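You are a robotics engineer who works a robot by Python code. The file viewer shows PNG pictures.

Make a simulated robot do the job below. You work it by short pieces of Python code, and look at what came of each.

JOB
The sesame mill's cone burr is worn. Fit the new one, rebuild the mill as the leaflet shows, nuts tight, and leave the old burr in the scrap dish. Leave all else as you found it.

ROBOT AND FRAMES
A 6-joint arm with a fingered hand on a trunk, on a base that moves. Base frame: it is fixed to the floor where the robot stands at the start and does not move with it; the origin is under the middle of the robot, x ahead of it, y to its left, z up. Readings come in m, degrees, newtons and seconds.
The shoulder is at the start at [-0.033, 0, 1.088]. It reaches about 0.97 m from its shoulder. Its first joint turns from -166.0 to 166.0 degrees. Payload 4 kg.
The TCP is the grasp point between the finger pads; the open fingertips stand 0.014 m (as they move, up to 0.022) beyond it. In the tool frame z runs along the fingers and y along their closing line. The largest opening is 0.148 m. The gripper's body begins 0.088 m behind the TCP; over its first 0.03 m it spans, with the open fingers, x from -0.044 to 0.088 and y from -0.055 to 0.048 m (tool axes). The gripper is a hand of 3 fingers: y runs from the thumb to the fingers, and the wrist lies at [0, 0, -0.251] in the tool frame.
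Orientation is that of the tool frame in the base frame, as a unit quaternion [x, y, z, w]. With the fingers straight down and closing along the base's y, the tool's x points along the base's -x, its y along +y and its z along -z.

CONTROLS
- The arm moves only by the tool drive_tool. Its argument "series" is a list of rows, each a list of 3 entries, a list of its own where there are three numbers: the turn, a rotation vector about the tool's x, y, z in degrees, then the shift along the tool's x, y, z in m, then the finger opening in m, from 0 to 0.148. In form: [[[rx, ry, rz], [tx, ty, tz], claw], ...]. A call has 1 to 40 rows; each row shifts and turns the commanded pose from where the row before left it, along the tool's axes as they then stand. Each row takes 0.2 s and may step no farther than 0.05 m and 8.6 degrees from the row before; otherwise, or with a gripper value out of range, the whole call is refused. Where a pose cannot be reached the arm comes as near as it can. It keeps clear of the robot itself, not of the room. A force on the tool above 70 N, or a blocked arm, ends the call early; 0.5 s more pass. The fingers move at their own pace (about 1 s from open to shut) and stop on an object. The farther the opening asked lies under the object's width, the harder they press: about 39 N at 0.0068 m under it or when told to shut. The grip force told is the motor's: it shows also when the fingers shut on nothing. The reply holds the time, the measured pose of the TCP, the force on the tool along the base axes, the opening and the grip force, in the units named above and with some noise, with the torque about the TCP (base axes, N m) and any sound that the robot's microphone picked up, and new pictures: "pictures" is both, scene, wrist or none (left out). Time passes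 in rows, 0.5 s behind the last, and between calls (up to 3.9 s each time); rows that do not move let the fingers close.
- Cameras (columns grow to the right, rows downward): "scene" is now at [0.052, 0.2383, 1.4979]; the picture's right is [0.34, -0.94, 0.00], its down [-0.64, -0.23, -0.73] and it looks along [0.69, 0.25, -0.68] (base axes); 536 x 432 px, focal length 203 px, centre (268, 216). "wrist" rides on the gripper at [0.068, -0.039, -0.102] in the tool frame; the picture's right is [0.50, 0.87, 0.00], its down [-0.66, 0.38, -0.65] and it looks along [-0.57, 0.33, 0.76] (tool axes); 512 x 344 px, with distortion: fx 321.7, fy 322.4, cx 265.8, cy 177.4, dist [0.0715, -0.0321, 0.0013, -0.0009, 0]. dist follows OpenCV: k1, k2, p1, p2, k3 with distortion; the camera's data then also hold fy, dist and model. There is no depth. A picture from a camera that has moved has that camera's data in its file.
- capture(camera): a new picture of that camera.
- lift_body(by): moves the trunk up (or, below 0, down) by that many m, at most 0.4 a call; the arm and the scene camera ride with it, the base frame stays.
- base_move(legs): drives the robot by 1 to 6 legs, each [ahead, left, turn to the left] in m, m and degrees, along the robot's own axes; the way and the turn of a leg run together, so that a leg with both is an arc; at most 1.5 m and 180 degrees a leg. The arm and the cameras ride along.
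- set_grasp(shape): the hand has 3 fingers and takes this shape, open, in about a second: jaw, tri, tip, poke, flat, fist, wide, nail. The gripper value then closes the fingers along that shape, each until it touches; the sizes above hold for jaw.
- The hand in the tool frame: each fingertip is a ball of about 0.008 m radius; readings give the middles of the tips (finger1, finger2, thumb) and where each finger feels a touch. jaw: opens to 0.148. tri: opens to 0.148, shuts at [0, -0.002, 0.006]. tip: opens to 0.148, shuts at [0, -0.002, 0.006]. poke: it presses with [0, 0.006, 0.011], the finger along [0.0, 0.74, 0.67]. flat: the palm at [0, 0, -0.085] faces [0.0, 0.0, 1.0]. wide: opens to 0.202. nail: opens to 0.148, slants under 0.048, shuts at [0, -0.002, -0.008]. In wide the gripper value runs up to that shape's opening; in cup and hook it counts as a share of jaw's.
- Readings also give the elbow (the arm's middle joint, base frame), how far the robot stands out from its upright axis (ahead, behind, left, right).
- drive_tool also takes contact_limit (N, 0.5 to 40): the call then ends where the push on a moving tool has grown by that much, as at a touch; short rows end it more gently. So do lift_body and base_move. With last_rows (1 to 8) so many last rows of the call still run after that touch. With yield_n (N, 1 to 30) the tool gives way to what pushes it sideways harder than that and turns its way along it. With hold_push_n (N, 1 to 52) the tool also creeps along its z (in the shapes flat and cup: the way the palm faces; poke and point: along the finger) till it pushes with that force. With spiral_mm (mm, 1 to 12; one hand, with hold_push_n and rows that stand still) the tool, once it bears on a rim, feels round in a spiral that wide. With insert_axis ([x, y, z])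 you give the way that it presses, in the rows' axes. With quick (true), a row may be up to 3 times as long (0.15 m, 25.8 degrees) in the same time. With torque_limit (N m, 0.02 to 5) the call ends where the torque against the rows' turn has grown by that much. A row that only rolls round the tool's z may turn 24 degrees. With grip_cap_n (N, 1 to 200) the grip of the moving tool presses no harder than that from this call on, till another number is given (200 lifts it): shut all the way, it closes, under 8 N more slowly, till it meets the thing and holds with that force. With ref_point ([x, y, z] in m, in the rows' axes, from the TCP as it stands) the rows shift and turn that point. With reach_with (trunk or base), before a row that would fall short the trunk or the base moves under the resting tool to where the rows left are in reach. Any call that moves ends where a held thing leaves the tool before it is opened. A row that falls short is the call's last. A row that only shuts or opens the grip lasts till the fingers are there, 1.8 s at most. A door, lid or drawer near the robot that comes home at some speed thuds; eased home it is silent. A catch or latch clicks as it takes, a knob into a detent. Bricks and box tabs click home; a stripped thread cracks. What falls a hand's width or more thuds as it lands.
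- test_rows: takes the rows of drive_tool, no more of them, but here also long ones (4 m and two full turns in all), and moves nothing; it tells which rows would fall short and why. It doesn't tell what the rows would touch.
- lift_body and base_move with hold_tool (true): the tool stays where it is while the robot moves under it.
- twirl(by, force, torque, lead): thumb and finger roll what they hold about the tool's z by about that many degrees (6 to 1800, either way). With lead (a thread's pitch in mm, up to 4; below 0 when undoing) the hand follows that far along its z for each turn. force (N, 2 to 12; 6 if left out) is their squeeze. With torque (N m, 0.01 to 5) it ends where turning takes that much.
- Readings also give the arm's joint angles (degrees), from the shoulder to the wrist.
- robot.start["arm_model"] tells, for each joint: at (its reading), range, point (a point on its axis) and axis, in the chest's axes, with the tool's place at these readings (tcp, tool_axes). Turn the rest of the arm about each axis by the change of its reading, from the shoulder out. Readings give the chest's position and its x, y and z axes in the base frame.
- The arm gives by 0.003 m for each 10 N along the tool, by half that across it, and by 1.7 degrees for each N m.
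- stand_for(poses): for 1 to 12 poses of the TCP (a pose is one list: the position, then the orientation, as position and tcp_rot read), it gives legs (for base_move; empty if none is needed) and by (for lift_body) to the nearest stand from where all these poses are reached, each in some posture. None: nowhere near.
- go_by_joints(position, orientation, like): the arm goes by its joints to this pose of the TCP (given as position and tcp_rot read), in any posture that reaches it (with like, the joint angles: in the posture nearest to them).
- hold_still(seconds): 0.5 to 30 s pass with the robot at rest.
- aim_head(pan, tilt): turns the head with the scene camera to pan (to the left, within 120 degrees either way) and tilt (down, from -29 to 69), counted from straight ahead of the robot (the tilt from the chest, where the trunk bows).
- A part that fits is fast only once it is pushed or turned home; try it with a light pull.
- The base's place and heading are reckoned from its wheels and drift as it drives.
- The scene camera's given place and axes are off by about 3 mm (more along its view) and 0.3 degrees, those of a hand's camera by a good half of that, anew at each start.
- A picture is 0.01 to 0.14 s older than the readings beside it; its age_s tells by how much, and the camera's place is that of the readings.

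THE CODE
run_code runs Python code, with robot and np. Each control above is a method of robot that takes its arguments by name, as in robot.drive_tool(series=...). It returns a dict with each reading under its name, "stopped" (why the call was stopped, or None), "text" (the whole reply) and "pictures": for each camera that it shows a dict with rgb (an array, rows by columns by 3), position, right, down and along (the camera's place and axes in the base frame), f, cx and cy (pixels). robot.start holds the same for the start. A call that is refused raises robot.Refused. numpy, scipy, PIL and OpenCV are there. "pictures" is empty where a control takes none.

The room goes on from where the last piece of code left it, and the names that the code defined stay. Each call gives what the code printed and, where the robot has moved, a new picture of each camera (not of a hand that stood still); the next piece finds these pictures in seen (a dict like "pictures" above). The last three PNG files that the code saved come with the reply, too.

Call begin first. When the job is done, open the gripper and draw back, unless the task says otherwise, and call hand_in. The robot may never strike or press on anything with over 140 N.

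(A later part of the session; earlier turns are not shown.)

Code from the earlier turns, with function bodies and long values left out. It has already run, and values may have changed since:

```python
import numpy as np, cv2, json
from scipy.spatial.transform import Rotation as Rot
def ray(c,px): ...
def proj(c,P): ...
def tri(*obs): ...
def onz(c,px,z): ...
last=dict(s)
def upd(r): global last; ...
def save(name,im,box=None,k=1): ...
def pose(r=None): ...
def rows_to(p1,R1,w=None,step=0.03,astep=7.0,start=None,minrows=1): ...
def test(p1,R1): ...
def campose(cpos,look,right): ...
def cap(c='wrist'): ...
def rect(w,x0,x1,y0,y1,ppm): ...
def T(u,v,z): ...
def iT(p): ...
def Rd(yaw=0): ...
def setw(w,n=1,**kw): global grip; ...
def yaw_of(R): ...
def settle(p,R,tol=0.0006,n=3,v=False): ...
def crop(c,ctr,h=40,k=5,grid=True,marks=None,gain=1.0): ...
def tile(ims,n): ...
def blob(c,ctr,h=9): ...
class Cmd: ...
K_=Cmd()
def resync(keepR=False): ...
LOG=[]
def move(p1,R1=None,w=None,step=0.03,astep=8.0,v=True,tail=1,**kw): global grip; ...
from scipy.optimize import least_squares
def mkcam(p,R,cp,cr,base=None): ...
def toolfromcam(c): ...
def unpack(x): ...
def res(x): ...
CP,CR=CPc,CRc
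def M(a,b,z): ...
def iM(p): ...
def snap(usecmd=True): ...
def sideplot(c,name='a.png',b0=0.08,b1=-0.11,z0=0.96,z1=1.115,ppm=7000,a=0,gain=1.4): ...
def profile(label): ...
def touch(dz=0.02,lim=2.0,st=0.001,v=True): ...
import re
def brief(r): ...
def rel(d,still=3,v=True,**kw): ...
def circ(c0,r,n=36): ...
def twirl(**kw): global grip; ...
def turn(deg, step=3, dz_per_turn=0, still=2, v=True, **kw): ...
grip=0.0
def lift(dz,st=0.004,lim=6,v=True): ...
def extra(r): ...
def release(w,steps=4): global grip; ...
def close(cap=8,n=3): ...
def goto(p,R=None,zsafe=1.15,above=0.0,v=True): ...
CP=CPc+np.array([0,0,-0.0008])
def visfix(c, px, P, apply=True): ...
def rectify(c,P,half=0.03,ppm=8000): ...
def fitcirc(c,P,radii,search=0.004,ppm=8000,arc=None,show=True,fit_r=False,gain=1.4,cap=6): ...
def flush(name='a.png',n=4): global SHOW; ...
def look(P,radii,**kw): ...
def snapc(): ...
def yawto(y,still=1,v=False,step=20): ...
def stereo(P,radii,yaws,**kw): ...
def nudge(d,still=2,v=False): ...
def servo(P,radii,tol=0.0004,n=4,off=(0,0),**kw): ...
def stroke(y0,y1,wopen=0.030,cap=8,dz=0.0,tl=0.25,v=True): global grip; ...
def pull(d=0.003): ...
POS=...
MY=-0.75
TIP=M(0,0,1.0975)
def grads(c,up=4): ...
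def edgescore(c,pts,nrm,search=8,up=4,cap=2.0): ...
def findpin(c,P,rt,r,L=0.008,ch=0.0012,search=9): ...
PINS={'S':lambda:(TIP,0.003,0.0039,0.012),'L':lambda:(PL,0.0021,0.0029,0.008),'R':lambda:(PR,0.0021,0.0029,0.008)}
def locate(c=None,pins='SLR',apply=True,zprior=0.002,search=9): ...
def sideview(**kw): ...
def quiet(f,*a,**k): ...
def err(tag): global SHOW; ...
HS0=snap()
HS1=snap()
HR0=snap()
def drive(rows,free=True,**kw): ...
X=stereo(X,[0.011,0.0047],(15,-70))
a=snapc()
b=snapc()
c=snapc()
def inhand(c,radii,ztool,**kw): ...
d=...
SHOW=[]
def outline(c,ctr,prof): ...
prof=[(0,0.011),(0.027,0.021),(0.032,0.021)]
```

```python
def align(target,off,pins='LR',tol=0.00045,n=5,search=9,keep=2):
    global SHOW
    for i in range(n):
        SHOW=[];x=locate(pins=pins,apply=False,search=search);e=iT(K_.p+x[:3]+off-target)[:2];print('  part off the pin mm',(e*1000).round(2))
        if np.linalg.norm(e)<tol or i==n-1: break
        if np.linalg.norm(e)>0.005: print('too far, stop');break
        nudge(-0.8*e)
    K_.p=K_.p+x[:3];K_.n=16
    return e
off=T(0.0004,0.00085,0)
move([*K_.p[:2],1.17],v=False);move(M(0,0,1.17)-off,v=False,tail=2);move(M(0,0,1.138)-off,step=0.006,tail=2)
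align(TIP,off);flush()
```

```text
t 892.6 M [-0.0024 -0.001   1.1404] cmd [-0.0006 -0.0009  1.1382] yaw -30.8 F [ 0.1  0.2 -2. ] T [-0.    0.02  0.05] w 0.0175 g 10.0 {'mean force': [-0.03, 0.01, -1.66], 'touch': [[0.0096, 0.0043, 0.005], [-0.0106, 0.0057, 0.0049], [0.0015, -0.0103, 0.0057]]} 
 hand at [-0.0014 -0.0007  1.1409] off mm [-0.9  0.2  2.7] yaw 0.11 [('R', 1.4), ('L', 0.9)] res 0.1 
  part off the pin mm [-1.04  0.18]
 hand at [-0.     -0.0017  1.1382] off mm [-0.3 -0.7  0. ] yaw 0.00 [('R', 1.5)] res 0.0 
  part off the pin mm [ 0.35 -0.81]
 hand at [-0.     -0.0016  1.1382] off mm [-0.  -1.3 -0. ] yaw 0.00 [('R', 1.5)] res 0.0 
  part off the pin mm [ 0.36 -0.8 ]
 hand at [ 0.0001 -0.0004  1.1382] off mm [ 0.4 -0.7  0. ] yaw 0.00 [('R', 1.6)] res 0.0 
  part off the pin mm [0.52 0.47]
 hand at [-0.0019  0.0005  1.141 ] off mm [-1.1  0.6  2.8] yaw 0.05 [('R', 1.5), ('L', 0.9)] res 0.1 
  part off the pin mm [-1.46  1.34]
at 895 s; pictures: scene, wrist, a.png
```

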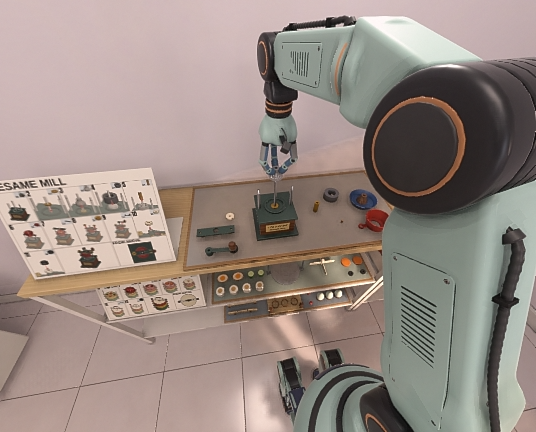

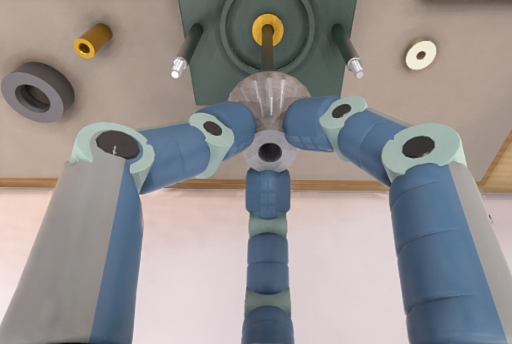

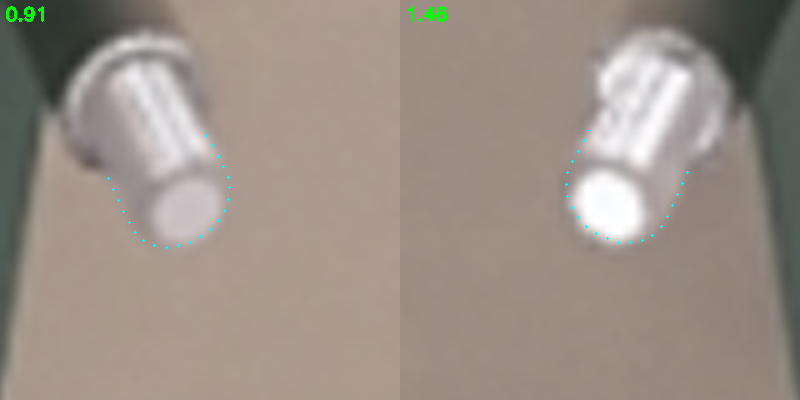

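```python
def findpin(c,P,rt,r,L=0.008,ch=0.0012,search=9,shift=np.zeros(2),show=True):
    cs=[proj(c,circ(P,rt,48)),proj(c,circ(P-[0,0,ch],r,48)),proj(c,circ(P-[0,0,L],r,48))]
    h=cv2.convexHull(np.vstack(cs).astype(np.float32))[:,0].astype(float)
    top=proj(c,P)[0];bot=proj(c,P-[0,0,L])[0];ax=(top-bot)/np.linalg.norm(top-bot)
    pts=[];nr=[];acc=0
    for a,b in zip(h,np.roll(h,-1,0)):
        l=np.linalg.norm(b-a)
        while acc<l:
            q=a+(b-a)*acc/l;acc+=0.5
            if (q-bot)@ax>0: pts.append(q+shift);nr.append(np.array([b[1]-a[1],a[0]-b[0]])/l)
        acc-=l
    d,sc=edgescore(c,pts,nr,search)
    if show:
        im=crop(c,top+shift,20,10,grid=False,marks=np.array(pts)[::2]+d);cv2.putText(im,'%.2f'%sc,(5,20),0,0.6,(0,255,0),2);SHOW.append(im)
    return top+d+shift,sc
def solvepose(c,o_,zprior=0.003):
    def rs(x):
        cc=mkcam(c['p']+x[:3],Rot.from_rotvec([0,0,x[3]])*c['R'],CP,CR)
        return np.concatenate([(proj(cc,P)[0]-px)/0.3 for _,_,P,px in o_]+[[x[2]/zprior,x[3]/0.005,x[0]/0.01,x[1]/0.01]])
    so=least_squares(rs,np.zeros(4),x_scale=0.001);return so.x,np.abs(so.fun[:-4]*0.3).max()
def locate(c=None,pins='SLR',apply=True,zprior=0.003,search=9):
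    c=c or snapc();cand=[]
    for n in pins:
        P,rt,r_,L=PINS[n]();px=proj(c,P)[0]
        if not(6<px[1]<335 and 20<px[0]<490): continue
        q,sc=findpin(c,P,rt,r_,L,search=search,show=False);cand.append((sc,n,P,q))
    best=None
    for o in cand:
        x,_=solvepose(c,[o]);cc=mkcam(c['p']+x[:3],c['R'],CP,CR);o_=[o]
        for o2 in cand:
            if o2 is o: continue
            P,rt,r_,L=PINS[o2[1]]();q,sc=findpin(c,P,rt,r_,L,search=3,shift=proj(cc,P)[0]-proj(c,P)[0],show=False);o_.append((sc,o2[1],P,q))
        x,res_=solvepose(c,o_,zprior);tot=sum(a[0] for a in o_)-res_-(np.linalg.norm(x[:3])/0.01)**2
        if best is None or tot>best[0]: best=(tot,x,res_,o_)
    _,x,res_,o_=best
    for sc,n,P,q in o_:
        _,rt,r_,L=PINS[n]();findpin(c,P,rt,r_,L,search=0.25,shift=q-proj(c,P)[0])
    ok=res_<0.8 and abs(x[3])<0.015 and np.linalg.norm(x[:3])<0.007
    print(' hand at',iM(c['p']+x[:3]),'off mm',(iT(x[:3])*1000).round(1),'yaw %.2f'%np.degrees(x[3]),[(o[1],round(float(o[0]),1)) for o in o_],'res %.1f'%res_,'' if ok else 'DOUBTFUL')
    if apply and ok: K_.p=K_.p+x[:3];K_.n=16
    return x
move([*K_.p[:2],1.1365],tail=2,v=False)
align(TIP,off);c=snapc()
SHOW.append(crop(c,(268,90),80,2.5 if 0 else 3,marks=None)[:400,:400]);flush()
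```

```text
hand at [-0.0017  0.0005  1.1359] off mm [ 0.1 -0.  -0.4] yaw 0.19 [('R', 1.5), ('L', 0.8)] res 0.1 
  part off the pin mm [-1.32  1.38]
 hand at [-0.0002 -0.0011  1.1356] off mm [ 0.5 -0.6 -0.7] yaw 0.07 [('R', 1.5), ('L', 0.8)] res 0.0 
  part off the pin mm [ 0.18 -0.29]
at 897 s; pictures: scene, wrist, a.png
```

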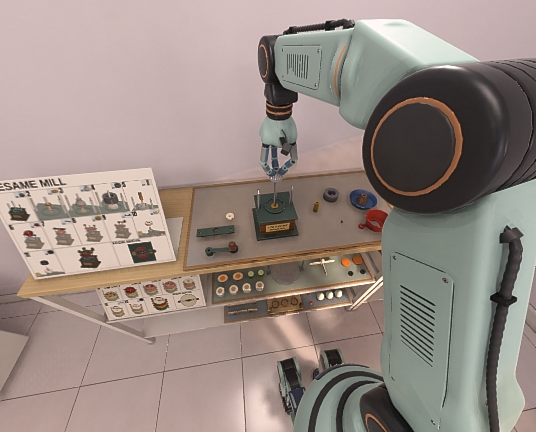

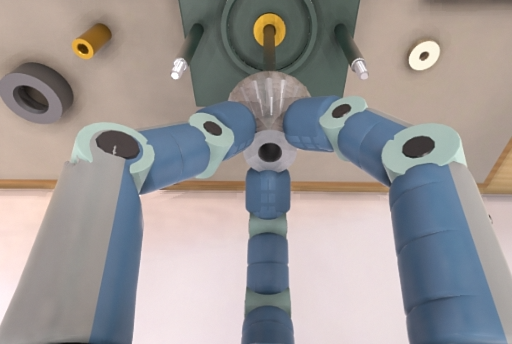

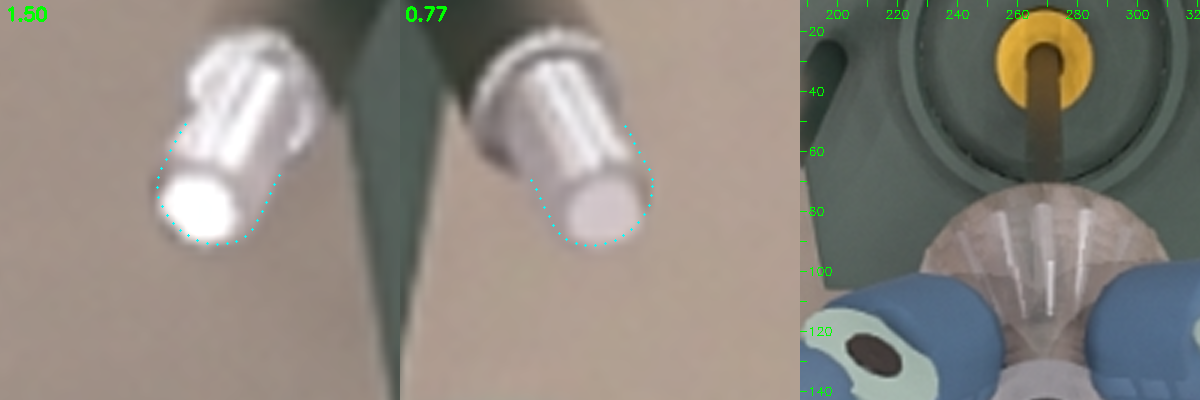

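```python
def down(dz,st=0.001,lim=3.5):
    r=touch(dz,lim=lim,st=st,v=False)
    sp=r['stopped'];r2=drive([[[0,0,0],[0,0,0],grip]]*3,free=False);brief(r2)
    if sp: print('   STOPPED:',sp[:70],{k:v for k,v in extra(r).items() if k!='touch'})
    return bool(sp)
st=down(0.016)
locate(pins='LR',apply=False);SHOW=[]
```

```text
t 901.3 M [-0.     -0.0003  1.119 ] cmd [-0.0002 -0.0011  1.1196] yaw -30.8 F [-1.6 -0.  -1.1] T [-0.02  0.04  0.  ] w 0.0185 g 9.7 {'mean force': [-1.93, -0.24, -1.73], 'touch': [[0.0111, 0.0037, 0.0049], [-0.0099, 0.007, 0.0054], [0.001, -0.009, 0.0049]]} 
 hand at [-0.0003 -0.0011  1.12  ] off mm [-0.1  0.   0.4] yaw -0.06 [('R', 1.5), ('L', 0.8)] res 0.0
at 901 s; pictures: scene, wrist
```

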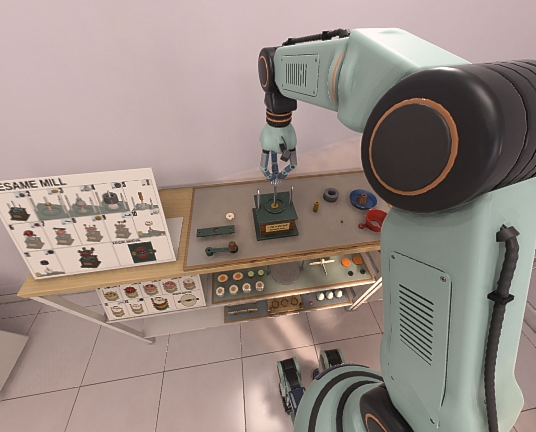

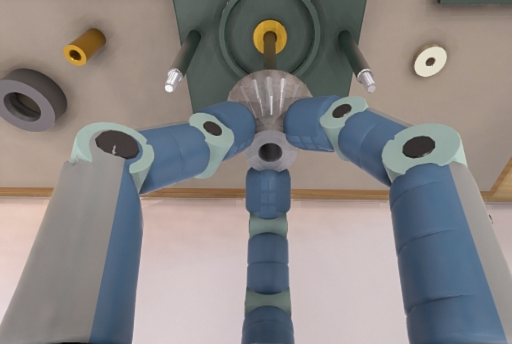

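```python
def ease(gain=0.00025,thr=1.0):
    F=iT(last.get('mean force',last['contact_force']))[:2]
    if np.linalg.norm(F)>thr: nudge(np.clip(F*gain,-0.001,0.001),still=2)
def slide(zend,seg=0.015,st=0.003,lim=4.5):
    while K_.p[2]>zend+0.0006:
        ease();d=min(seg,K_.p[2]-zend);n=int(np.ceil(d/st))
        if down(d,st=d/n,lim=lim): return True
    return False
st=slide(1.019)
if not st: ease();st=down(0.010,lim=4)
c=snapc();d=inhand(c,[0.011,0.0047],0.0022);flush()
```

```text
t 904.0 M [-0.0003 -0.001   1.1046] cmd [-0.0007 -0.0011  1.1046] yaw -30.8 F [-0.5 -0.5 -1.8] T [ 0.01 -0.01 -0.01] w 0.0185 g 9.4 {'mean force': [-0.27, -0.24, -2.01], 'touch': [[0.0093, 0.0041, 0.0053], [-0.0104, 0.0065, 0.0056], [0.0007, -0.0087, 0.005]]} 
t 906.2 M [-0.0011  0.0003  1.0898] cmd [-0.0007 -0.001   1.0896] yaw -30.8 F [-1.2 -1.  -0.5] T [-0.03  0.01  0.  ] w 0.0176 g 9.7 {'mean force': [-0.76, -1.57, -1.24], 'touch': [[0.0105, 0.0046, 0.0054], [-0.0095, 0.0064, 0.0049], [0.0015, -0.01, 0.0068]]} 
t 909.9 M [-0.0007 -0.0026  1.0744] cmd [-0.001  -0.0014  1.0746] yaw -30.8 F [-1.1  0.7 -1.2] T [ 0.02 -0.06 -0.01] w 0.0174 g 10.5 {'mean force': [-0.74, -0.52, -1.66], 'touch': [[0.0102, 0.0055, 0.005], [-0.009, 0.008, 0.0048], [0.0008, -0.0093, 0.0062]]} 
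t 912.5 M [-0.0008 -0.0002  1.0573] cmd [-0.001  -0.0013  1.0594] yaw -30.8 F [-2.7  0.4  1.1] T [0.04 0.06 0.02] w 0.0187 g 9.9 {'mean force': [-2.99, -0.58, -0.84], 'touch': [[0.0099, 0.0048, 0.0055], [-0.0087, 0.0066, 0.005], [0.0009, -0.0083, 0.0054]]} 
t 915.9 M [-0.0022 -0.0014  1.0427] cmd [-0.0017 -0.0013  1.0443] yaw -30.8 F [ 0.3 -1.3 -1.8] T [-0.03  0.01  0.01] w 0.0175 g 10.2 {'mean force': [1.16, -1.54, -1.18], 'touch': [[0.0092, 0.0062, 0.0054], [-0.0108, 0.0075, 0.0047], [0.0016, -0.009, 0.0057]]} 
t 919.6 M [-0.0026 -0.002   1.0281] cmd [-0.0016 -0.0017  1.0292] yaw -30.8 F [-0.6 -0.4 -1.6] T [-0.02 -0.05 -0.04] w 0.0171 g 9.9 {'mean force': [-0.34, -0.18, -1.67], 'touch': [[0.0102, 0.0051, 0.0049], [-0.0088, 0.0076, 0.0049], [-0.0001, -0.0088, 0.005]]} 
t 922.0 M [-0.0017 -0.0016  1.0173] cmd [-0.0016 -0.0017  1.0189] yaw -30.8 F [-0.4 -0.6 -1.3] T [-0.01  0.03  0.01] w 0.0174 g 10.2 {'mean force': [-0.71, -0.51, -1.53], 'touch': [[0.01, 0.0052, 0.0047], [-0.0085, 0.008, 0.0051], [0.001, -0.0089, 0.0045]]} 
t 924.8 M [-0.0006 -0.0012  1.0154] cmd [-0.0016 -0.0017  1.0153] yaw -30.8 F [ 0.5 -0.2  0.5] T [-0.01 -0.02  0.  ] w 0.0183 g 9.9 {'mean force': [-0.28, -0.33, -0.06], 'touch': [[0.0095, 0.0059, 0.0049], [-0.0092, 0.0079, 0.005], [0.0008, -0.0082, 0.0046]]} 
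   STOPPED: stopped in row 6: the force on the tool changed by as much as was aske {}
in hand (u,v) mm [0.31 2.12]
at 925 s; pictures: scene, wrist, a.png
```

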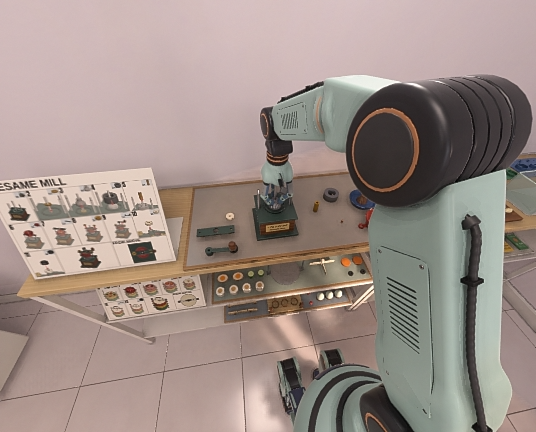

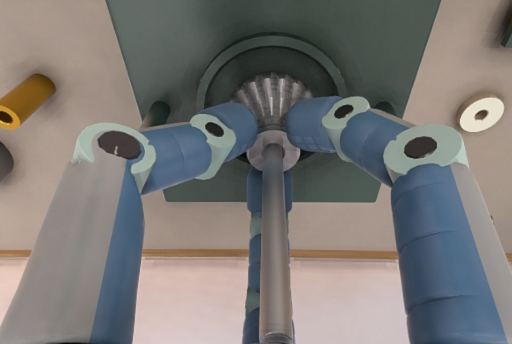

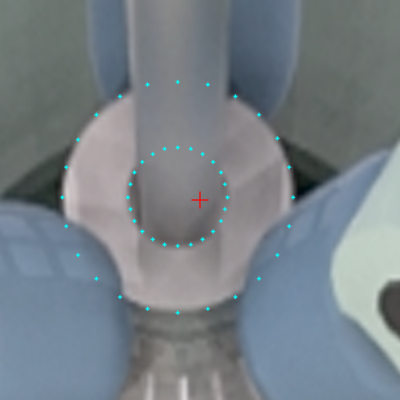

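```python
release(0.036);lift(0.05,st=0.008);a=snap()
K_.n=4
goto(POS['ring']+[0,0,0.045],Rd(-30+MY),zsafe=1.15);setw(0.074,1)
c=snap();X=fitcirc(c,POS['ring'],[0.0297,0.017],ppm=6000);print(iT(X))
move(X+[0,0,0.016],step=0.008,tail=2,v=False)
X=stereo(X,[0.0297,0.017],(5,-65),ppm=6000);yawto(-30+MY)
SHOW.append(crop(a,(268,80),50,4,gain=1.3));flush()
```

```text
t 926.5 M [-0.0009 -0.0007  1.0139] cmd [-0.0016 -0.0017  1.0153] yaw -30.8 F [-0.5  0.5  0.2] T [ 0.01  0.02 -0.01] w 0.0358 g 0.2 {'mean force': [0.03, -0.02, -0.03]} 
t 929.0 M [-0.0006 -0.0021  1.0634] cmd [-0.0015 -0.0018  1.0651] yaw -30.8 F [-0.5 -0.   0.8] T [-0.01 -0.02 -0.01] w 0.0358 g 0.0 {'mean force': [-0.51, -0.12, -0.21]} 
  (resync, off by [-0.0066  0.0098 -0.0026] )
t 934.7 M [ 0.0886 -0.2454  0.9559] cmd [ 0.0886 -0.2454  0.9559] yaw -30.8 F [0.3 0.2 0.1] T [-0.04 -0.02  0.02] w 0.0355 g 0.0 {'mean force': [-0.12, -0.41, -0.3]} 
[ 0.7409 -0.0194  0.9135]
seen at [ 0.0912 -0.2542  0.9152] res [0.0006, 0.0006] rel. to tool [-0.0027  0.001  -0.0154]
at 940 s; pictures: scene, wrist, a.png
```

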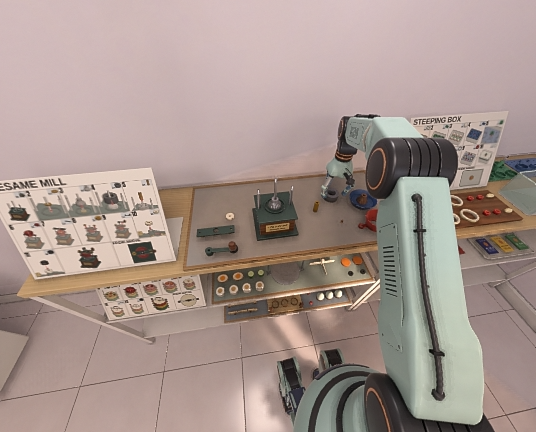

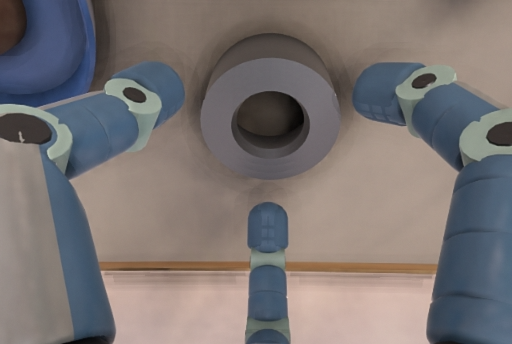

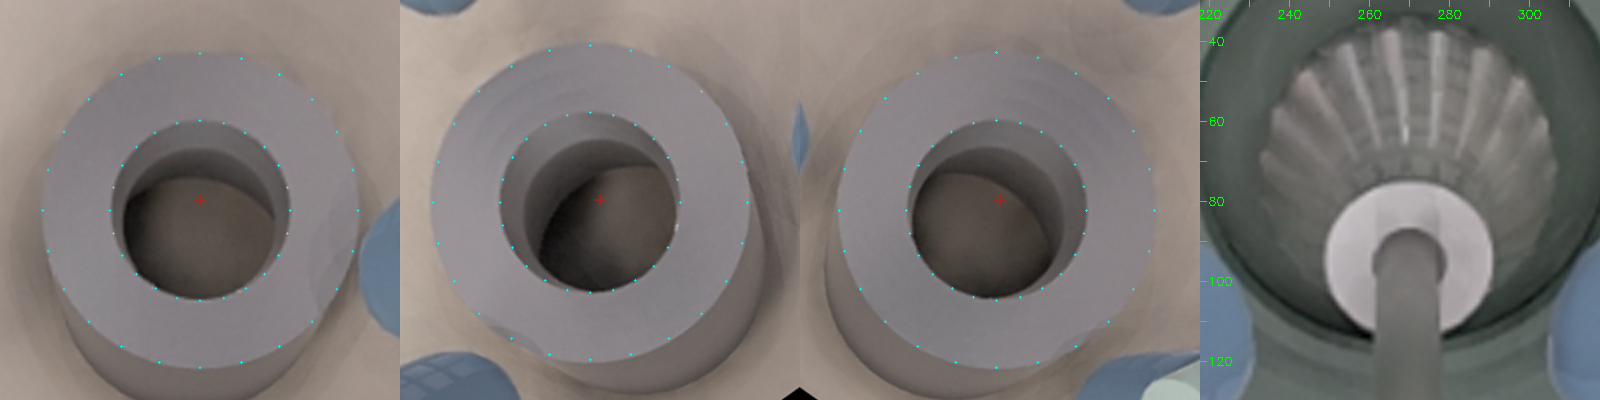

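```python
XR=X.copy()
move(T(0.72,-0.02,0.99),v=False);move(T(0.585,-0.012,0.98),tail=2)
c=snap();sc=cap('scene')
save('a.png',np.hstack([crop(c,proj(c,T(0.605,-0.012,0.886))[0],60,4),crop(sc,(342,215),30,8)]))
```

```text
t 942.2 M [-0.0626 -0.2512  0.9815] cmd [-0.0627 -0.2502  0.9804] yaw -30.9 F [-0.3 -0.3  0.3] T [-0.   -0.01  0.01] w 0.0736 g 0.1 {'mean force': [-0.7, -0.2, 0.02]}
at 942 s; pictures: scene, wrist, a.png
```

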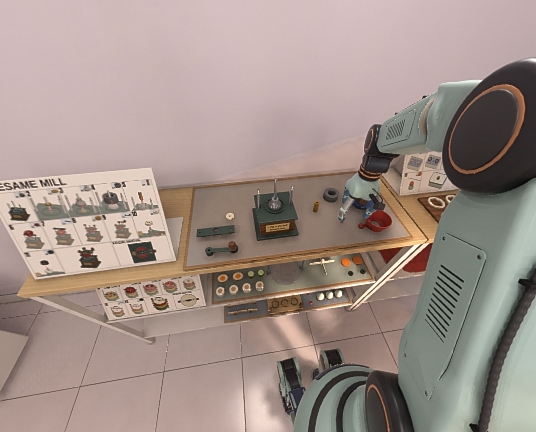

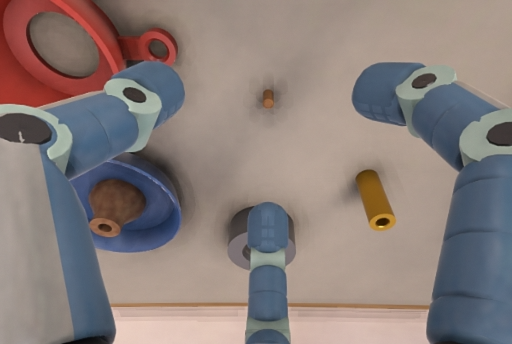

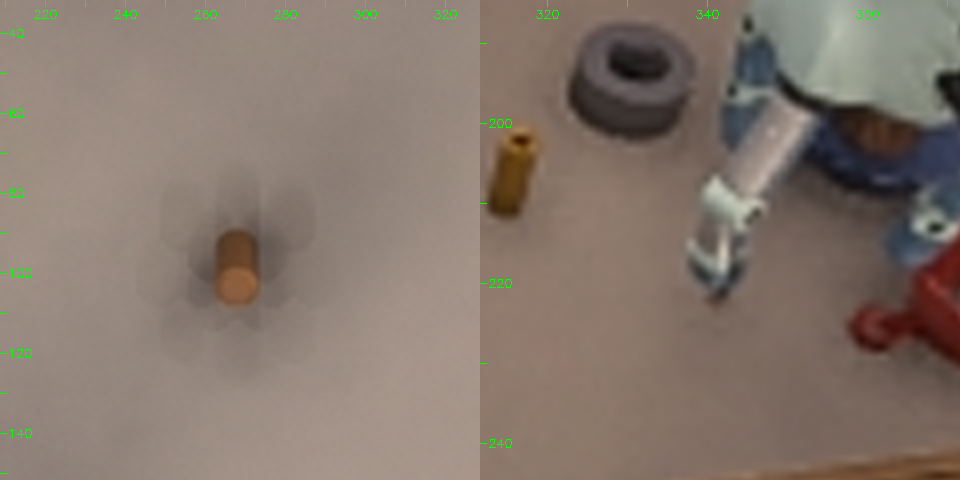

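```python
move(T(0.72,-0.02,0.99),v=False);move(XR+[0,0,0.03],tail=2,v=False);move(XR+[0,0,0.014],step=0.006,tail=2,v=False)
X=stereo(XR,[0.0297,0.017],(5,-65),ppm=6000);yawto(-30+MY)
move(X+[0,0,0.0038],step=0.003,tail=2,contact_limit=4)
e=servo(X,[0.0297,0.017],tol=0.0007,n=4,ppm=6000);SHOW=[]
close(16,4);r=lift(0.02,st=0.003,lim=9);c=snapc();off=inhand(c,[0.0297,0.017],0.0038,ppm=6000);off[2]=0
save('a.png',np.hstack([crop(HR0,(268,130),90,4,gain=1.3),crop(c,(268,130),90,4,gain=1.3)]));SHOW=[]
```

```text
seen at [ 0.0918 -0.2551  0.9155] res [0.0, 0.0] rel. to tool [ 0.0002 -0.0009 -0.0134]
t 950.0 M [ 0.0928 -0.2549  0.9179] cmd [ 0.092  -0.255   0.9191] yaw -30.8 F [-0.7  0.5 -0.3] T [ 0.01 -0.    0.  ] w 0.0736 g 0.0 {'mean force': [0.39, 0.02, -0.08]} 
 offset mm [ 0.63 -0.27]
t 951.6 M [ 0.0926 -0.255   0.9176] cmd [ 0.092  -0.255   0.9191] yaw -30.8 F [-1.  -0.1  0.4] T [-0.02  0.03  0.01] w 0.0541 g 16.1 {'mean force': [-0.2, -0.28, 0.03], 'touch': [[0.0245, 0.0163, 0.0059], [-0.0275, 0.0148, 0.0058], [-0.0011, -0.0293, 0.0058]]} 
t 953.6 M [ 0.0926 -0.2553  0.9394] cmd [ 0.092  -0.2551  0.9392] yaw -30.8 F [-0.3 -0.1 -2.2] T [ 0.04 -0.02 -0.06] w 0.0539 g 15.7 {'mean force': [0.02, -0.09, -2.45], 'touch': [[0.0244, 0.0163, 0.0045], [-0.0267, 0.0153, 0.0063], [-0.0005, -0.0301, 0.0058]]} 
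in hand (u,v) mm [ 1.25 -0.25]
at 954 s; pictures: scene, wrist, a.png
```

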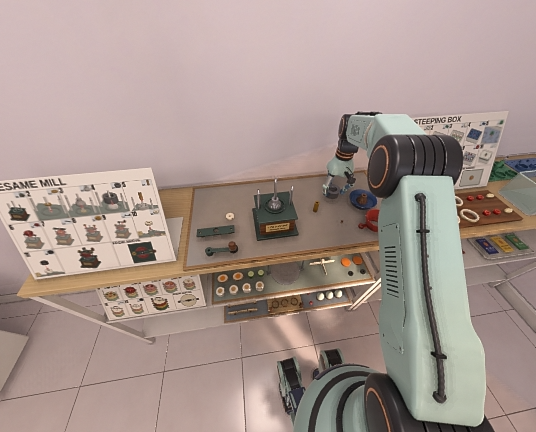

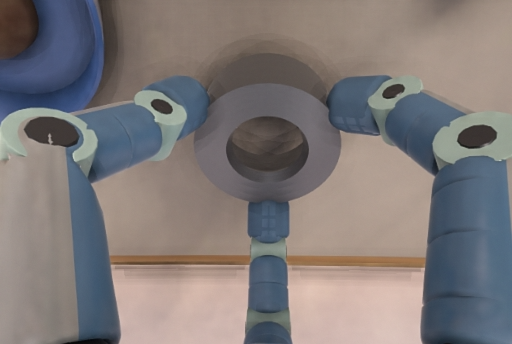

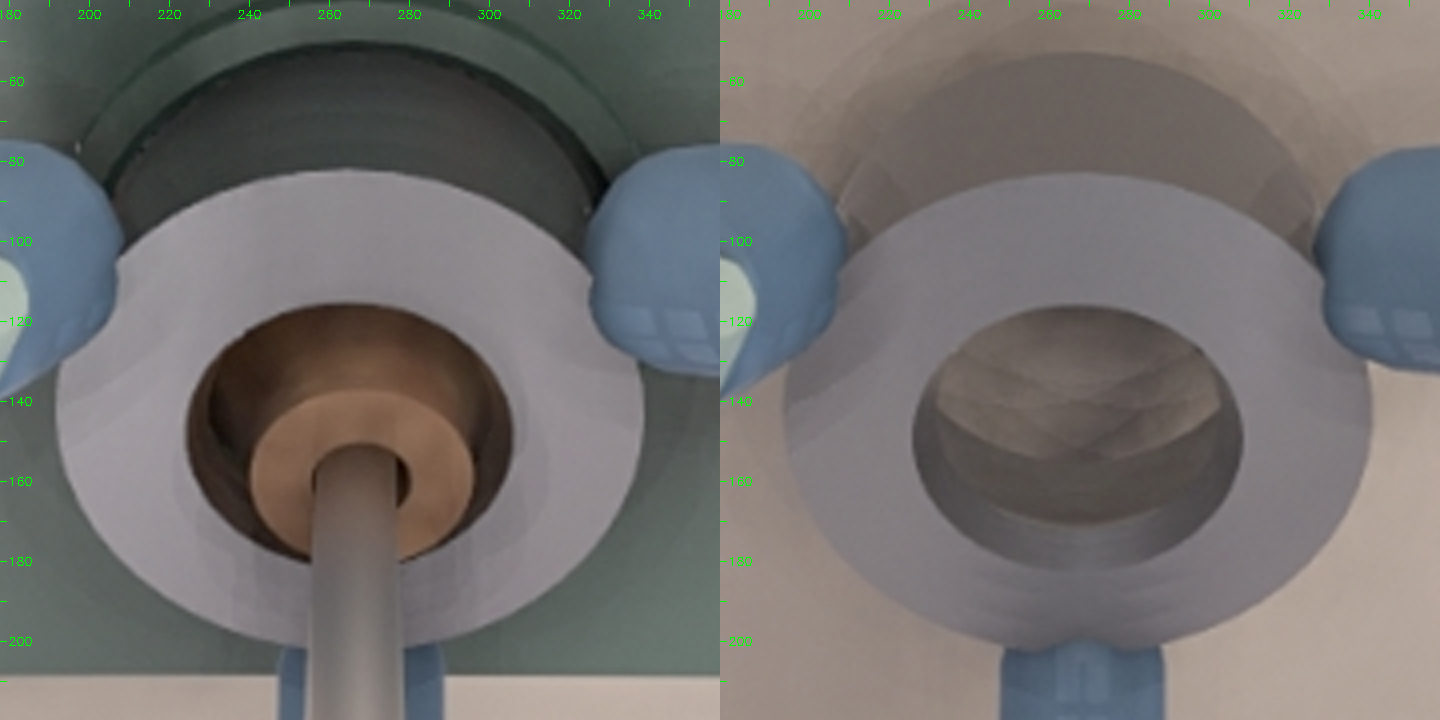

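```python
off=T(0.0008,-0.00025,0)
move(T(0.72,-0.01,1.05),v=False);move(T(0.66,0.05,1.16),v=False);move(M(0,0,1.16)-off,tail=2,v=False);move(M(0,0,1.14)-off,step=0.006,tail=2)
align(TIP,off,tol=0.001,n=3)
move([*K_.p[:2],1.05],step=0.006,tail=2,contact_limit=4)
c=snapc();locate(c,pins='S',apply=False)
X=fitcirc(c,M(0,0,0.981),[0.036,0.0325],arc=[(110,250),(110,250)],ppm=6000,fit_r=True);print(iM(X))
flush()
```

```text
t 959.9 M [ 0.0013 -0.0024  1.1397] cmd [-0.0006  0.      1.14  ] yaw -30.8 F [-0.2  0.1 -3.3] T [ 0.03 -0.01 -0.01] w 0.0537 g 16.3 {'mean force': [-0.02, 0.37, -2.9], 'touch': [[0.0239, 0.0152, 0.0056], [-0.0279, 0.015, 0.0062], [-0.0002, -0.0296, 0.0061]]} 
 hand at [ 0.001  -0.0009  1.141 ] off mm [ 1.6 -1.   1.1] yaw -0.00 [('R', 1.5), ('L', 0.7)] res 0.0 
  part off the pin mm [ 1.78 -1.18]
 hand at [-0.0008  0.0006  1.1417] off mm [ 1.3 -0.3  1.7] yaw 0.06 [('R', 1.5), ('L', 0.9)] res 0.0 
  part off the pin mm [0.01 0.4 ]
t 964.8 M [ 0.0002 -0.0002  1.0492] cmd [-0.0007  0.0006  1.0499] yaw -30.9 F [ 0.9  0.3 -3.1] T [ 0.02  0.   -0.01] w 0.0537 g 16.1 {'mean force': [-0.02, 0.19, -2.77], 'touch': [[0.024, 0.015, 0.0056], [-0.0273, 0.0139, 0.0057], [0.0004, -0.0301, 0.0059]]} 
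 hand at [-0.0008 -0.0004  1.0499] off mm [-0.1 -0.9 -0. ] yaw -0.00 [('S', 1.6)] res 0.0 
radius 0.0363 score 3.81
[-0.0004  0.0009  0.981 ]
at 965 s; pictures: scene, wrist, a.png
```

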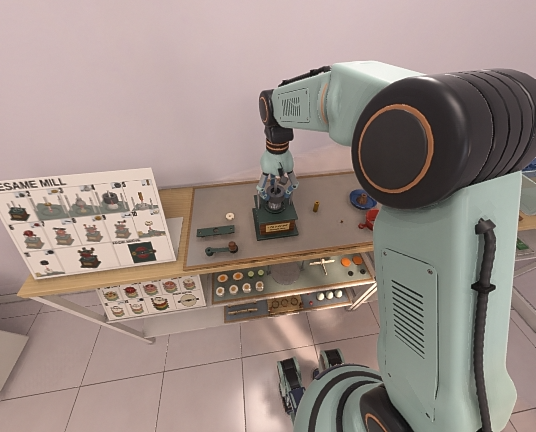

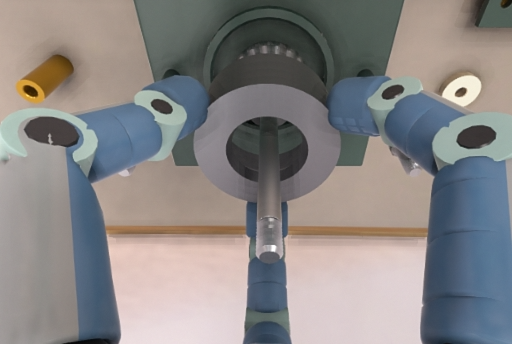

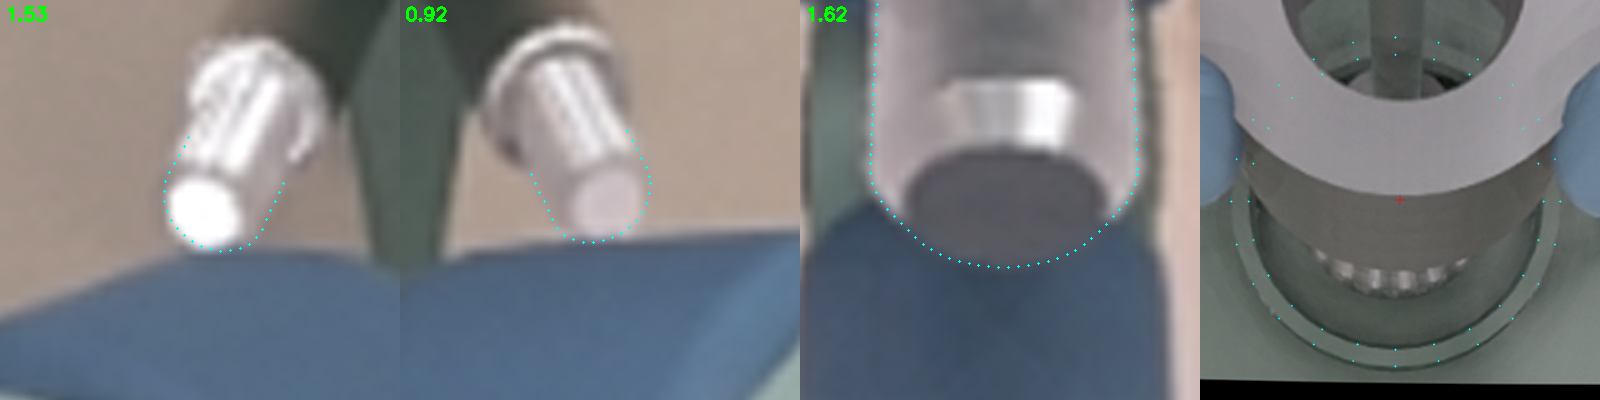

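```python
st=slide(1.017,seg=0.02)
c=snapc();X=fitcirc(c,M(0,0,0.981),[0.0363,0.0325],arc=[(120,240),(120,240)],ppm=6000);e=iT(X-K_.p-off)[:2];print('seat from ring',e)
if np.linalg.norm(e)>0.0007: nudge(0.8*e)
if not st: st=down(0.012,lim=5)
c=snapc();SHOW=[]
save('a.png',np.hstack([crop(HR0,(268,130),90,4,gain=1.5),crop(c,(268,130),90,4,gain=1.5)]))
```

```text
t 967.3 M [-0.0008  0.0017  1.031 ] cmd [-0.0007  0.0006  1.03  ] yaw -30.8 F [ 0.2  0.  -2.5] T [0.01 0.02 0.  ] w 0.0537 g 16.1 {'mean force': [0.01, 0.1, -2.51], 'touch': [[0.0242, 0.0153, 0.0051], [-0.0288, 0.0136, 0.0059], [0.0, -0.0301, 0.0061]]} 
t 969.5 M [-0.0027  0.0003  1.0164] cmd [-0.0009  0.0006  1.017 ] yaw -30.8 F [ 0.1  0.5 -2.7] T [ 0.03  0.02 -0.02] w 0.0538 g 15.8 {'mean force': [0.12, -0.05, -2.84], 'touch': [[0.0234, 0.0149, 0.0055], [-0.0266, 0.0133, 0.0058], [0.0007, -0.0299, 0.006]]} 
seat from ring [ 0.0015 -0.0006]
t 973.9 M [ 0.0004 -0.001   1.0094] cmd [0.0004 0.0002 1.0094] yaw -30.8 F [-0.8  1.2 -0.3] T [-0.02 -0.    0.  ] w 0.0544 g 15.7 {'mean force': [-1.78, 0.25, 0.06], 'touch': [[0.0251, 0.0147, 0.0045], [-0.0267, 0.0138, 0.0055], [0.0011, -0.0293, 0.006]]} 
   STOPPED: stopped in row 12: the force on the tool changed by as much as was ask {}
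at 974 s; pictures: scene, wrist, a.png
```

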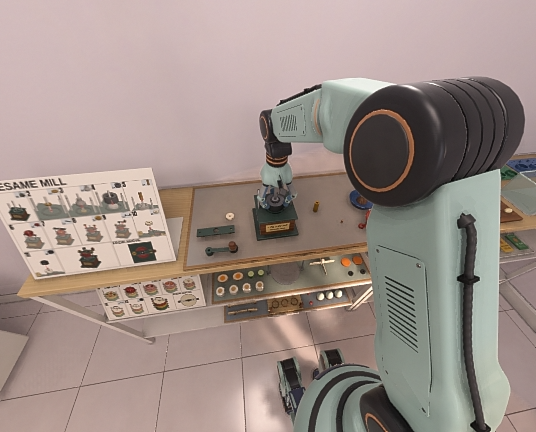

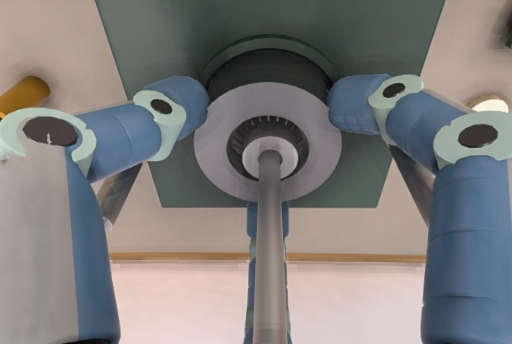

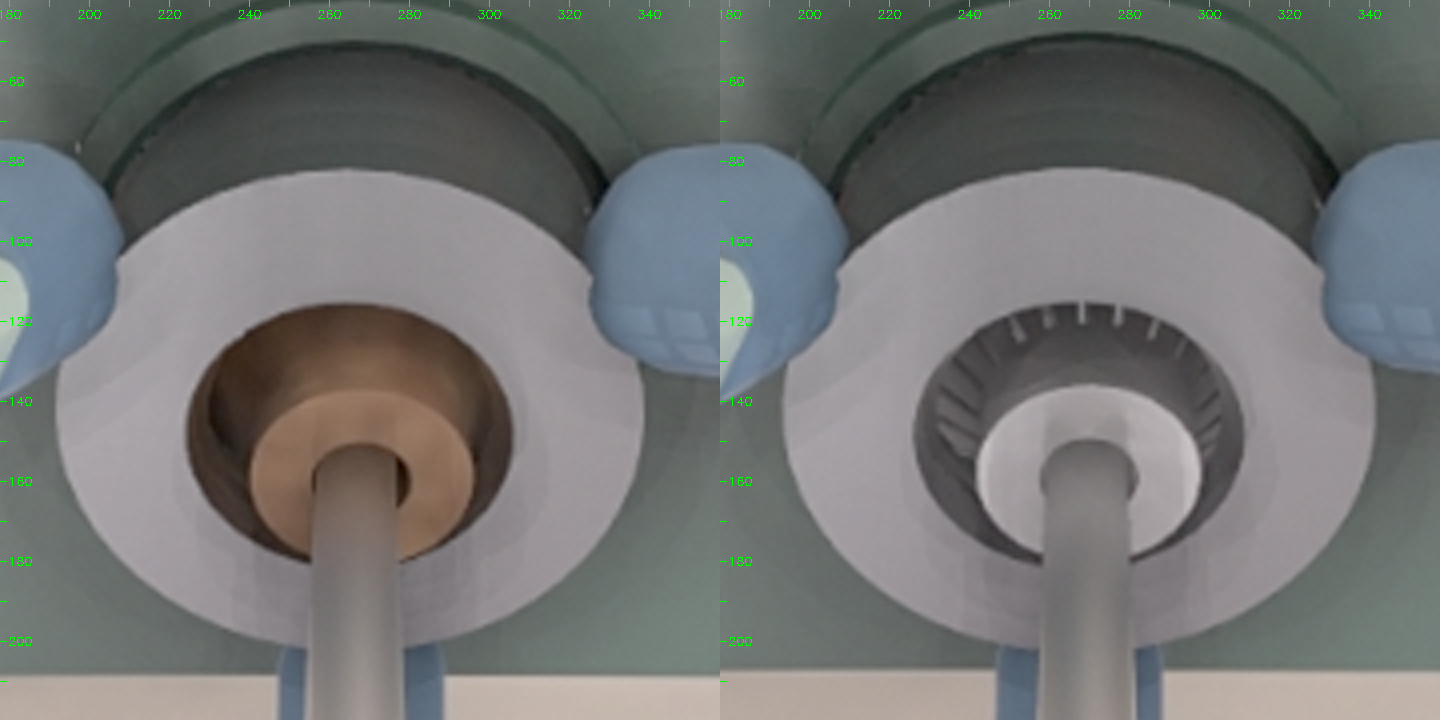

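```python
release(0.072);lift(0.06,st=0.008);a=snap()
move([*K_.p[:2],1.15],v=False);setw(0.032,1)
goto(POS['sleeve']+[0,0,0.035],Rd(-30+MY),zsafe=1.15)
c=snap();X=fitcirc(c,POS['sleeve'],[0.009,0.0047]);print(iT(X))
move(X+[0,0,0.018],step=0.006,tail=2,v=False)
X=stereo(X,[0.009,0.0047],(10,-70));yawto(-30+MY)
move(X+[0,0,-0.003],step=0.003,tail=2,contact_limit=3.5)
e=servo(X,[0.009,0.0047],tol=0.0006,n=4);SHOW=SHOW[-3:];SHOW.append(crop(a,(268,80),66,3,gain=1.3));SHOW[-1]=cv2.resize(SHOW[-1],(400,400));flush()
```

```text
t 975.7 M [ 0.0004 -0.0011  1.0094] cmd [0.0004 0.0002 1.0094] yaw -30.8 F [-0.1  0.4  2.1] T [-0.04  0.   -0.01] w 0.0716 g 0.0 {'mean force': [-0.5, 0.37, 1.35]} 
t 978.7 M [ 0.001  -0.0001  1.0686] cmd [0.0005 0.0002 1.0693] yaw -30.8 F [-0.4  0.2  0. ] T [-0.01 -0.01  0.02] w 0.0716 g 0.1 {'mean force': [-0.71, -0.03, 0.32]} 
t 985.1 M [ 0.0322 -0.1718  0.9665] cmd [ 0.0315 -0.171   0.9679] yaw -30.8 F [-0.5 -0.3  0.9] T [ 0.    0.01 -0.06] w 0.0307 g 0.0 {'mean force': [0.49, -0.12, -0.65]} 
[0.6814 0.0661 0.933 ]
seen at [ 0.0327 -0.1709  0.934 ] res [0.0003, 0.0003] rel. to tool [ 0.0001 -0.0005 -0.0167]
t 991.3 M [ 0.0326 -0.1699  0.9285] cmd [ 0.0327 -0.1708  0.9308] yaw -30.8 F [-0.1 -0.1  0.5] T [0.04 0.02 0.  ] w 0.0307 g 0.1 {'mean force': [0.13, 0.48, 0.13]} 
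 offset mm [-0.74 -0.07]
 offset mm [ 0.31 -0.31]
at 992 s; pictures: scene, wrist, a.png
```

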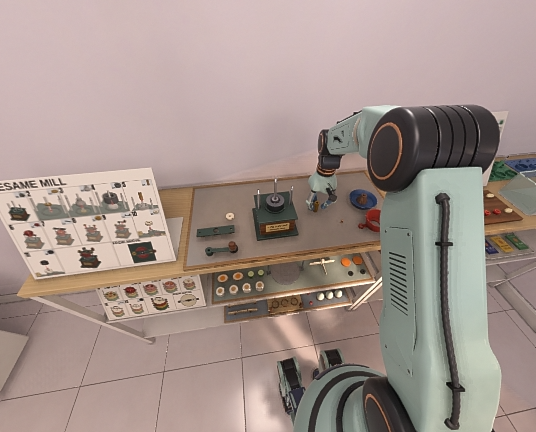

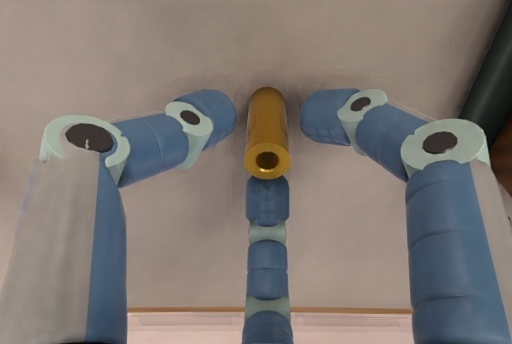

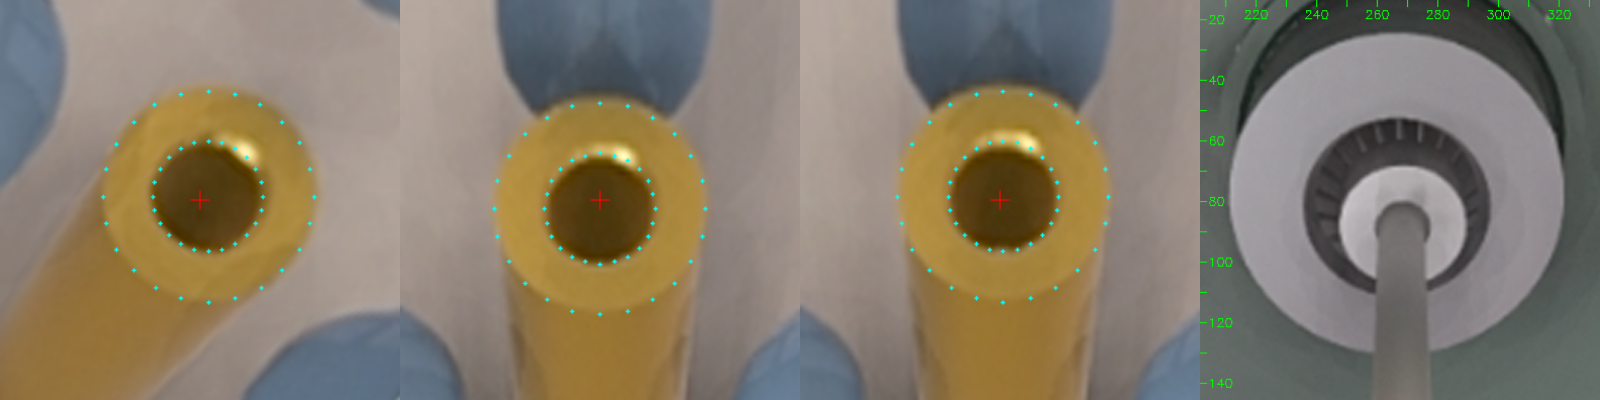

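```python
nudge([0.0005,0]);a=snapc();close(8,4);r=lift(0.03,st=0.005,lim=6);c=snapc()
for x in (HS0,HS1,a,c):
    top=inhand(x,[0.0089,0.0047],-0.0035,arc=[None,(60,300)]);bot=inhand(x,[0.0089],0.0435,arc=[(100,260)])
save('b.png',np.hstack([crop(x,(268,130),55,4,gain=1.3) for x in (HS1,a,c)]));flush()
```

```text
t 994.5 M [ 0.0318 -0.1694  0.9292] cmd [ 0.0326 -0.1709  0.9308] yaw -30.8 F [-1.2  0.2  0.2] T [0.01 0.04 0.  ] w 0.0103 g 5.8 {'mean force': [-0.25, -0.15, 0.43], 'touch': [[0.0081, 0.0049, 0.0068], [-0.0072, 0.005, 0.006], [0.0006, -0.0083, 0.007]]} 
t 996.3 M [ 0.0326 -0.1696  0.9592] cmd [ 0.0326 -0.1708  0.9607] yaw -30.8 F [ 0.1 -0.7 -0.4] T [-0.03  0.01  0.  ] w 0.0103 g 8.6 {'mean force': [-0.11, 0.11, -0.69], 'touch': [[0.0079, 0.0042, 0.0077], [-0.0071, 0.0046, 0.0062], [0.0008, -0.0084, 0.0067]]} 
in hand (u,v) mm [0.06 0.06]
in hand (u,v) mm [ 0.37 -0.25]
in hand (u,v) mm [-0.44 -0.25]
in hand (u,v) mm [0.31 0.06]
in hand (u,v) mm [-0.94 -0.06]
in hand (u,v) mm [-0.81 -0.19]
in hand (u,v) mm [0.31 1.37]
in hand (u,v) mm [1.19 0.25]
at 996 s; pictures: scene, wrist, b.png, a.png
```

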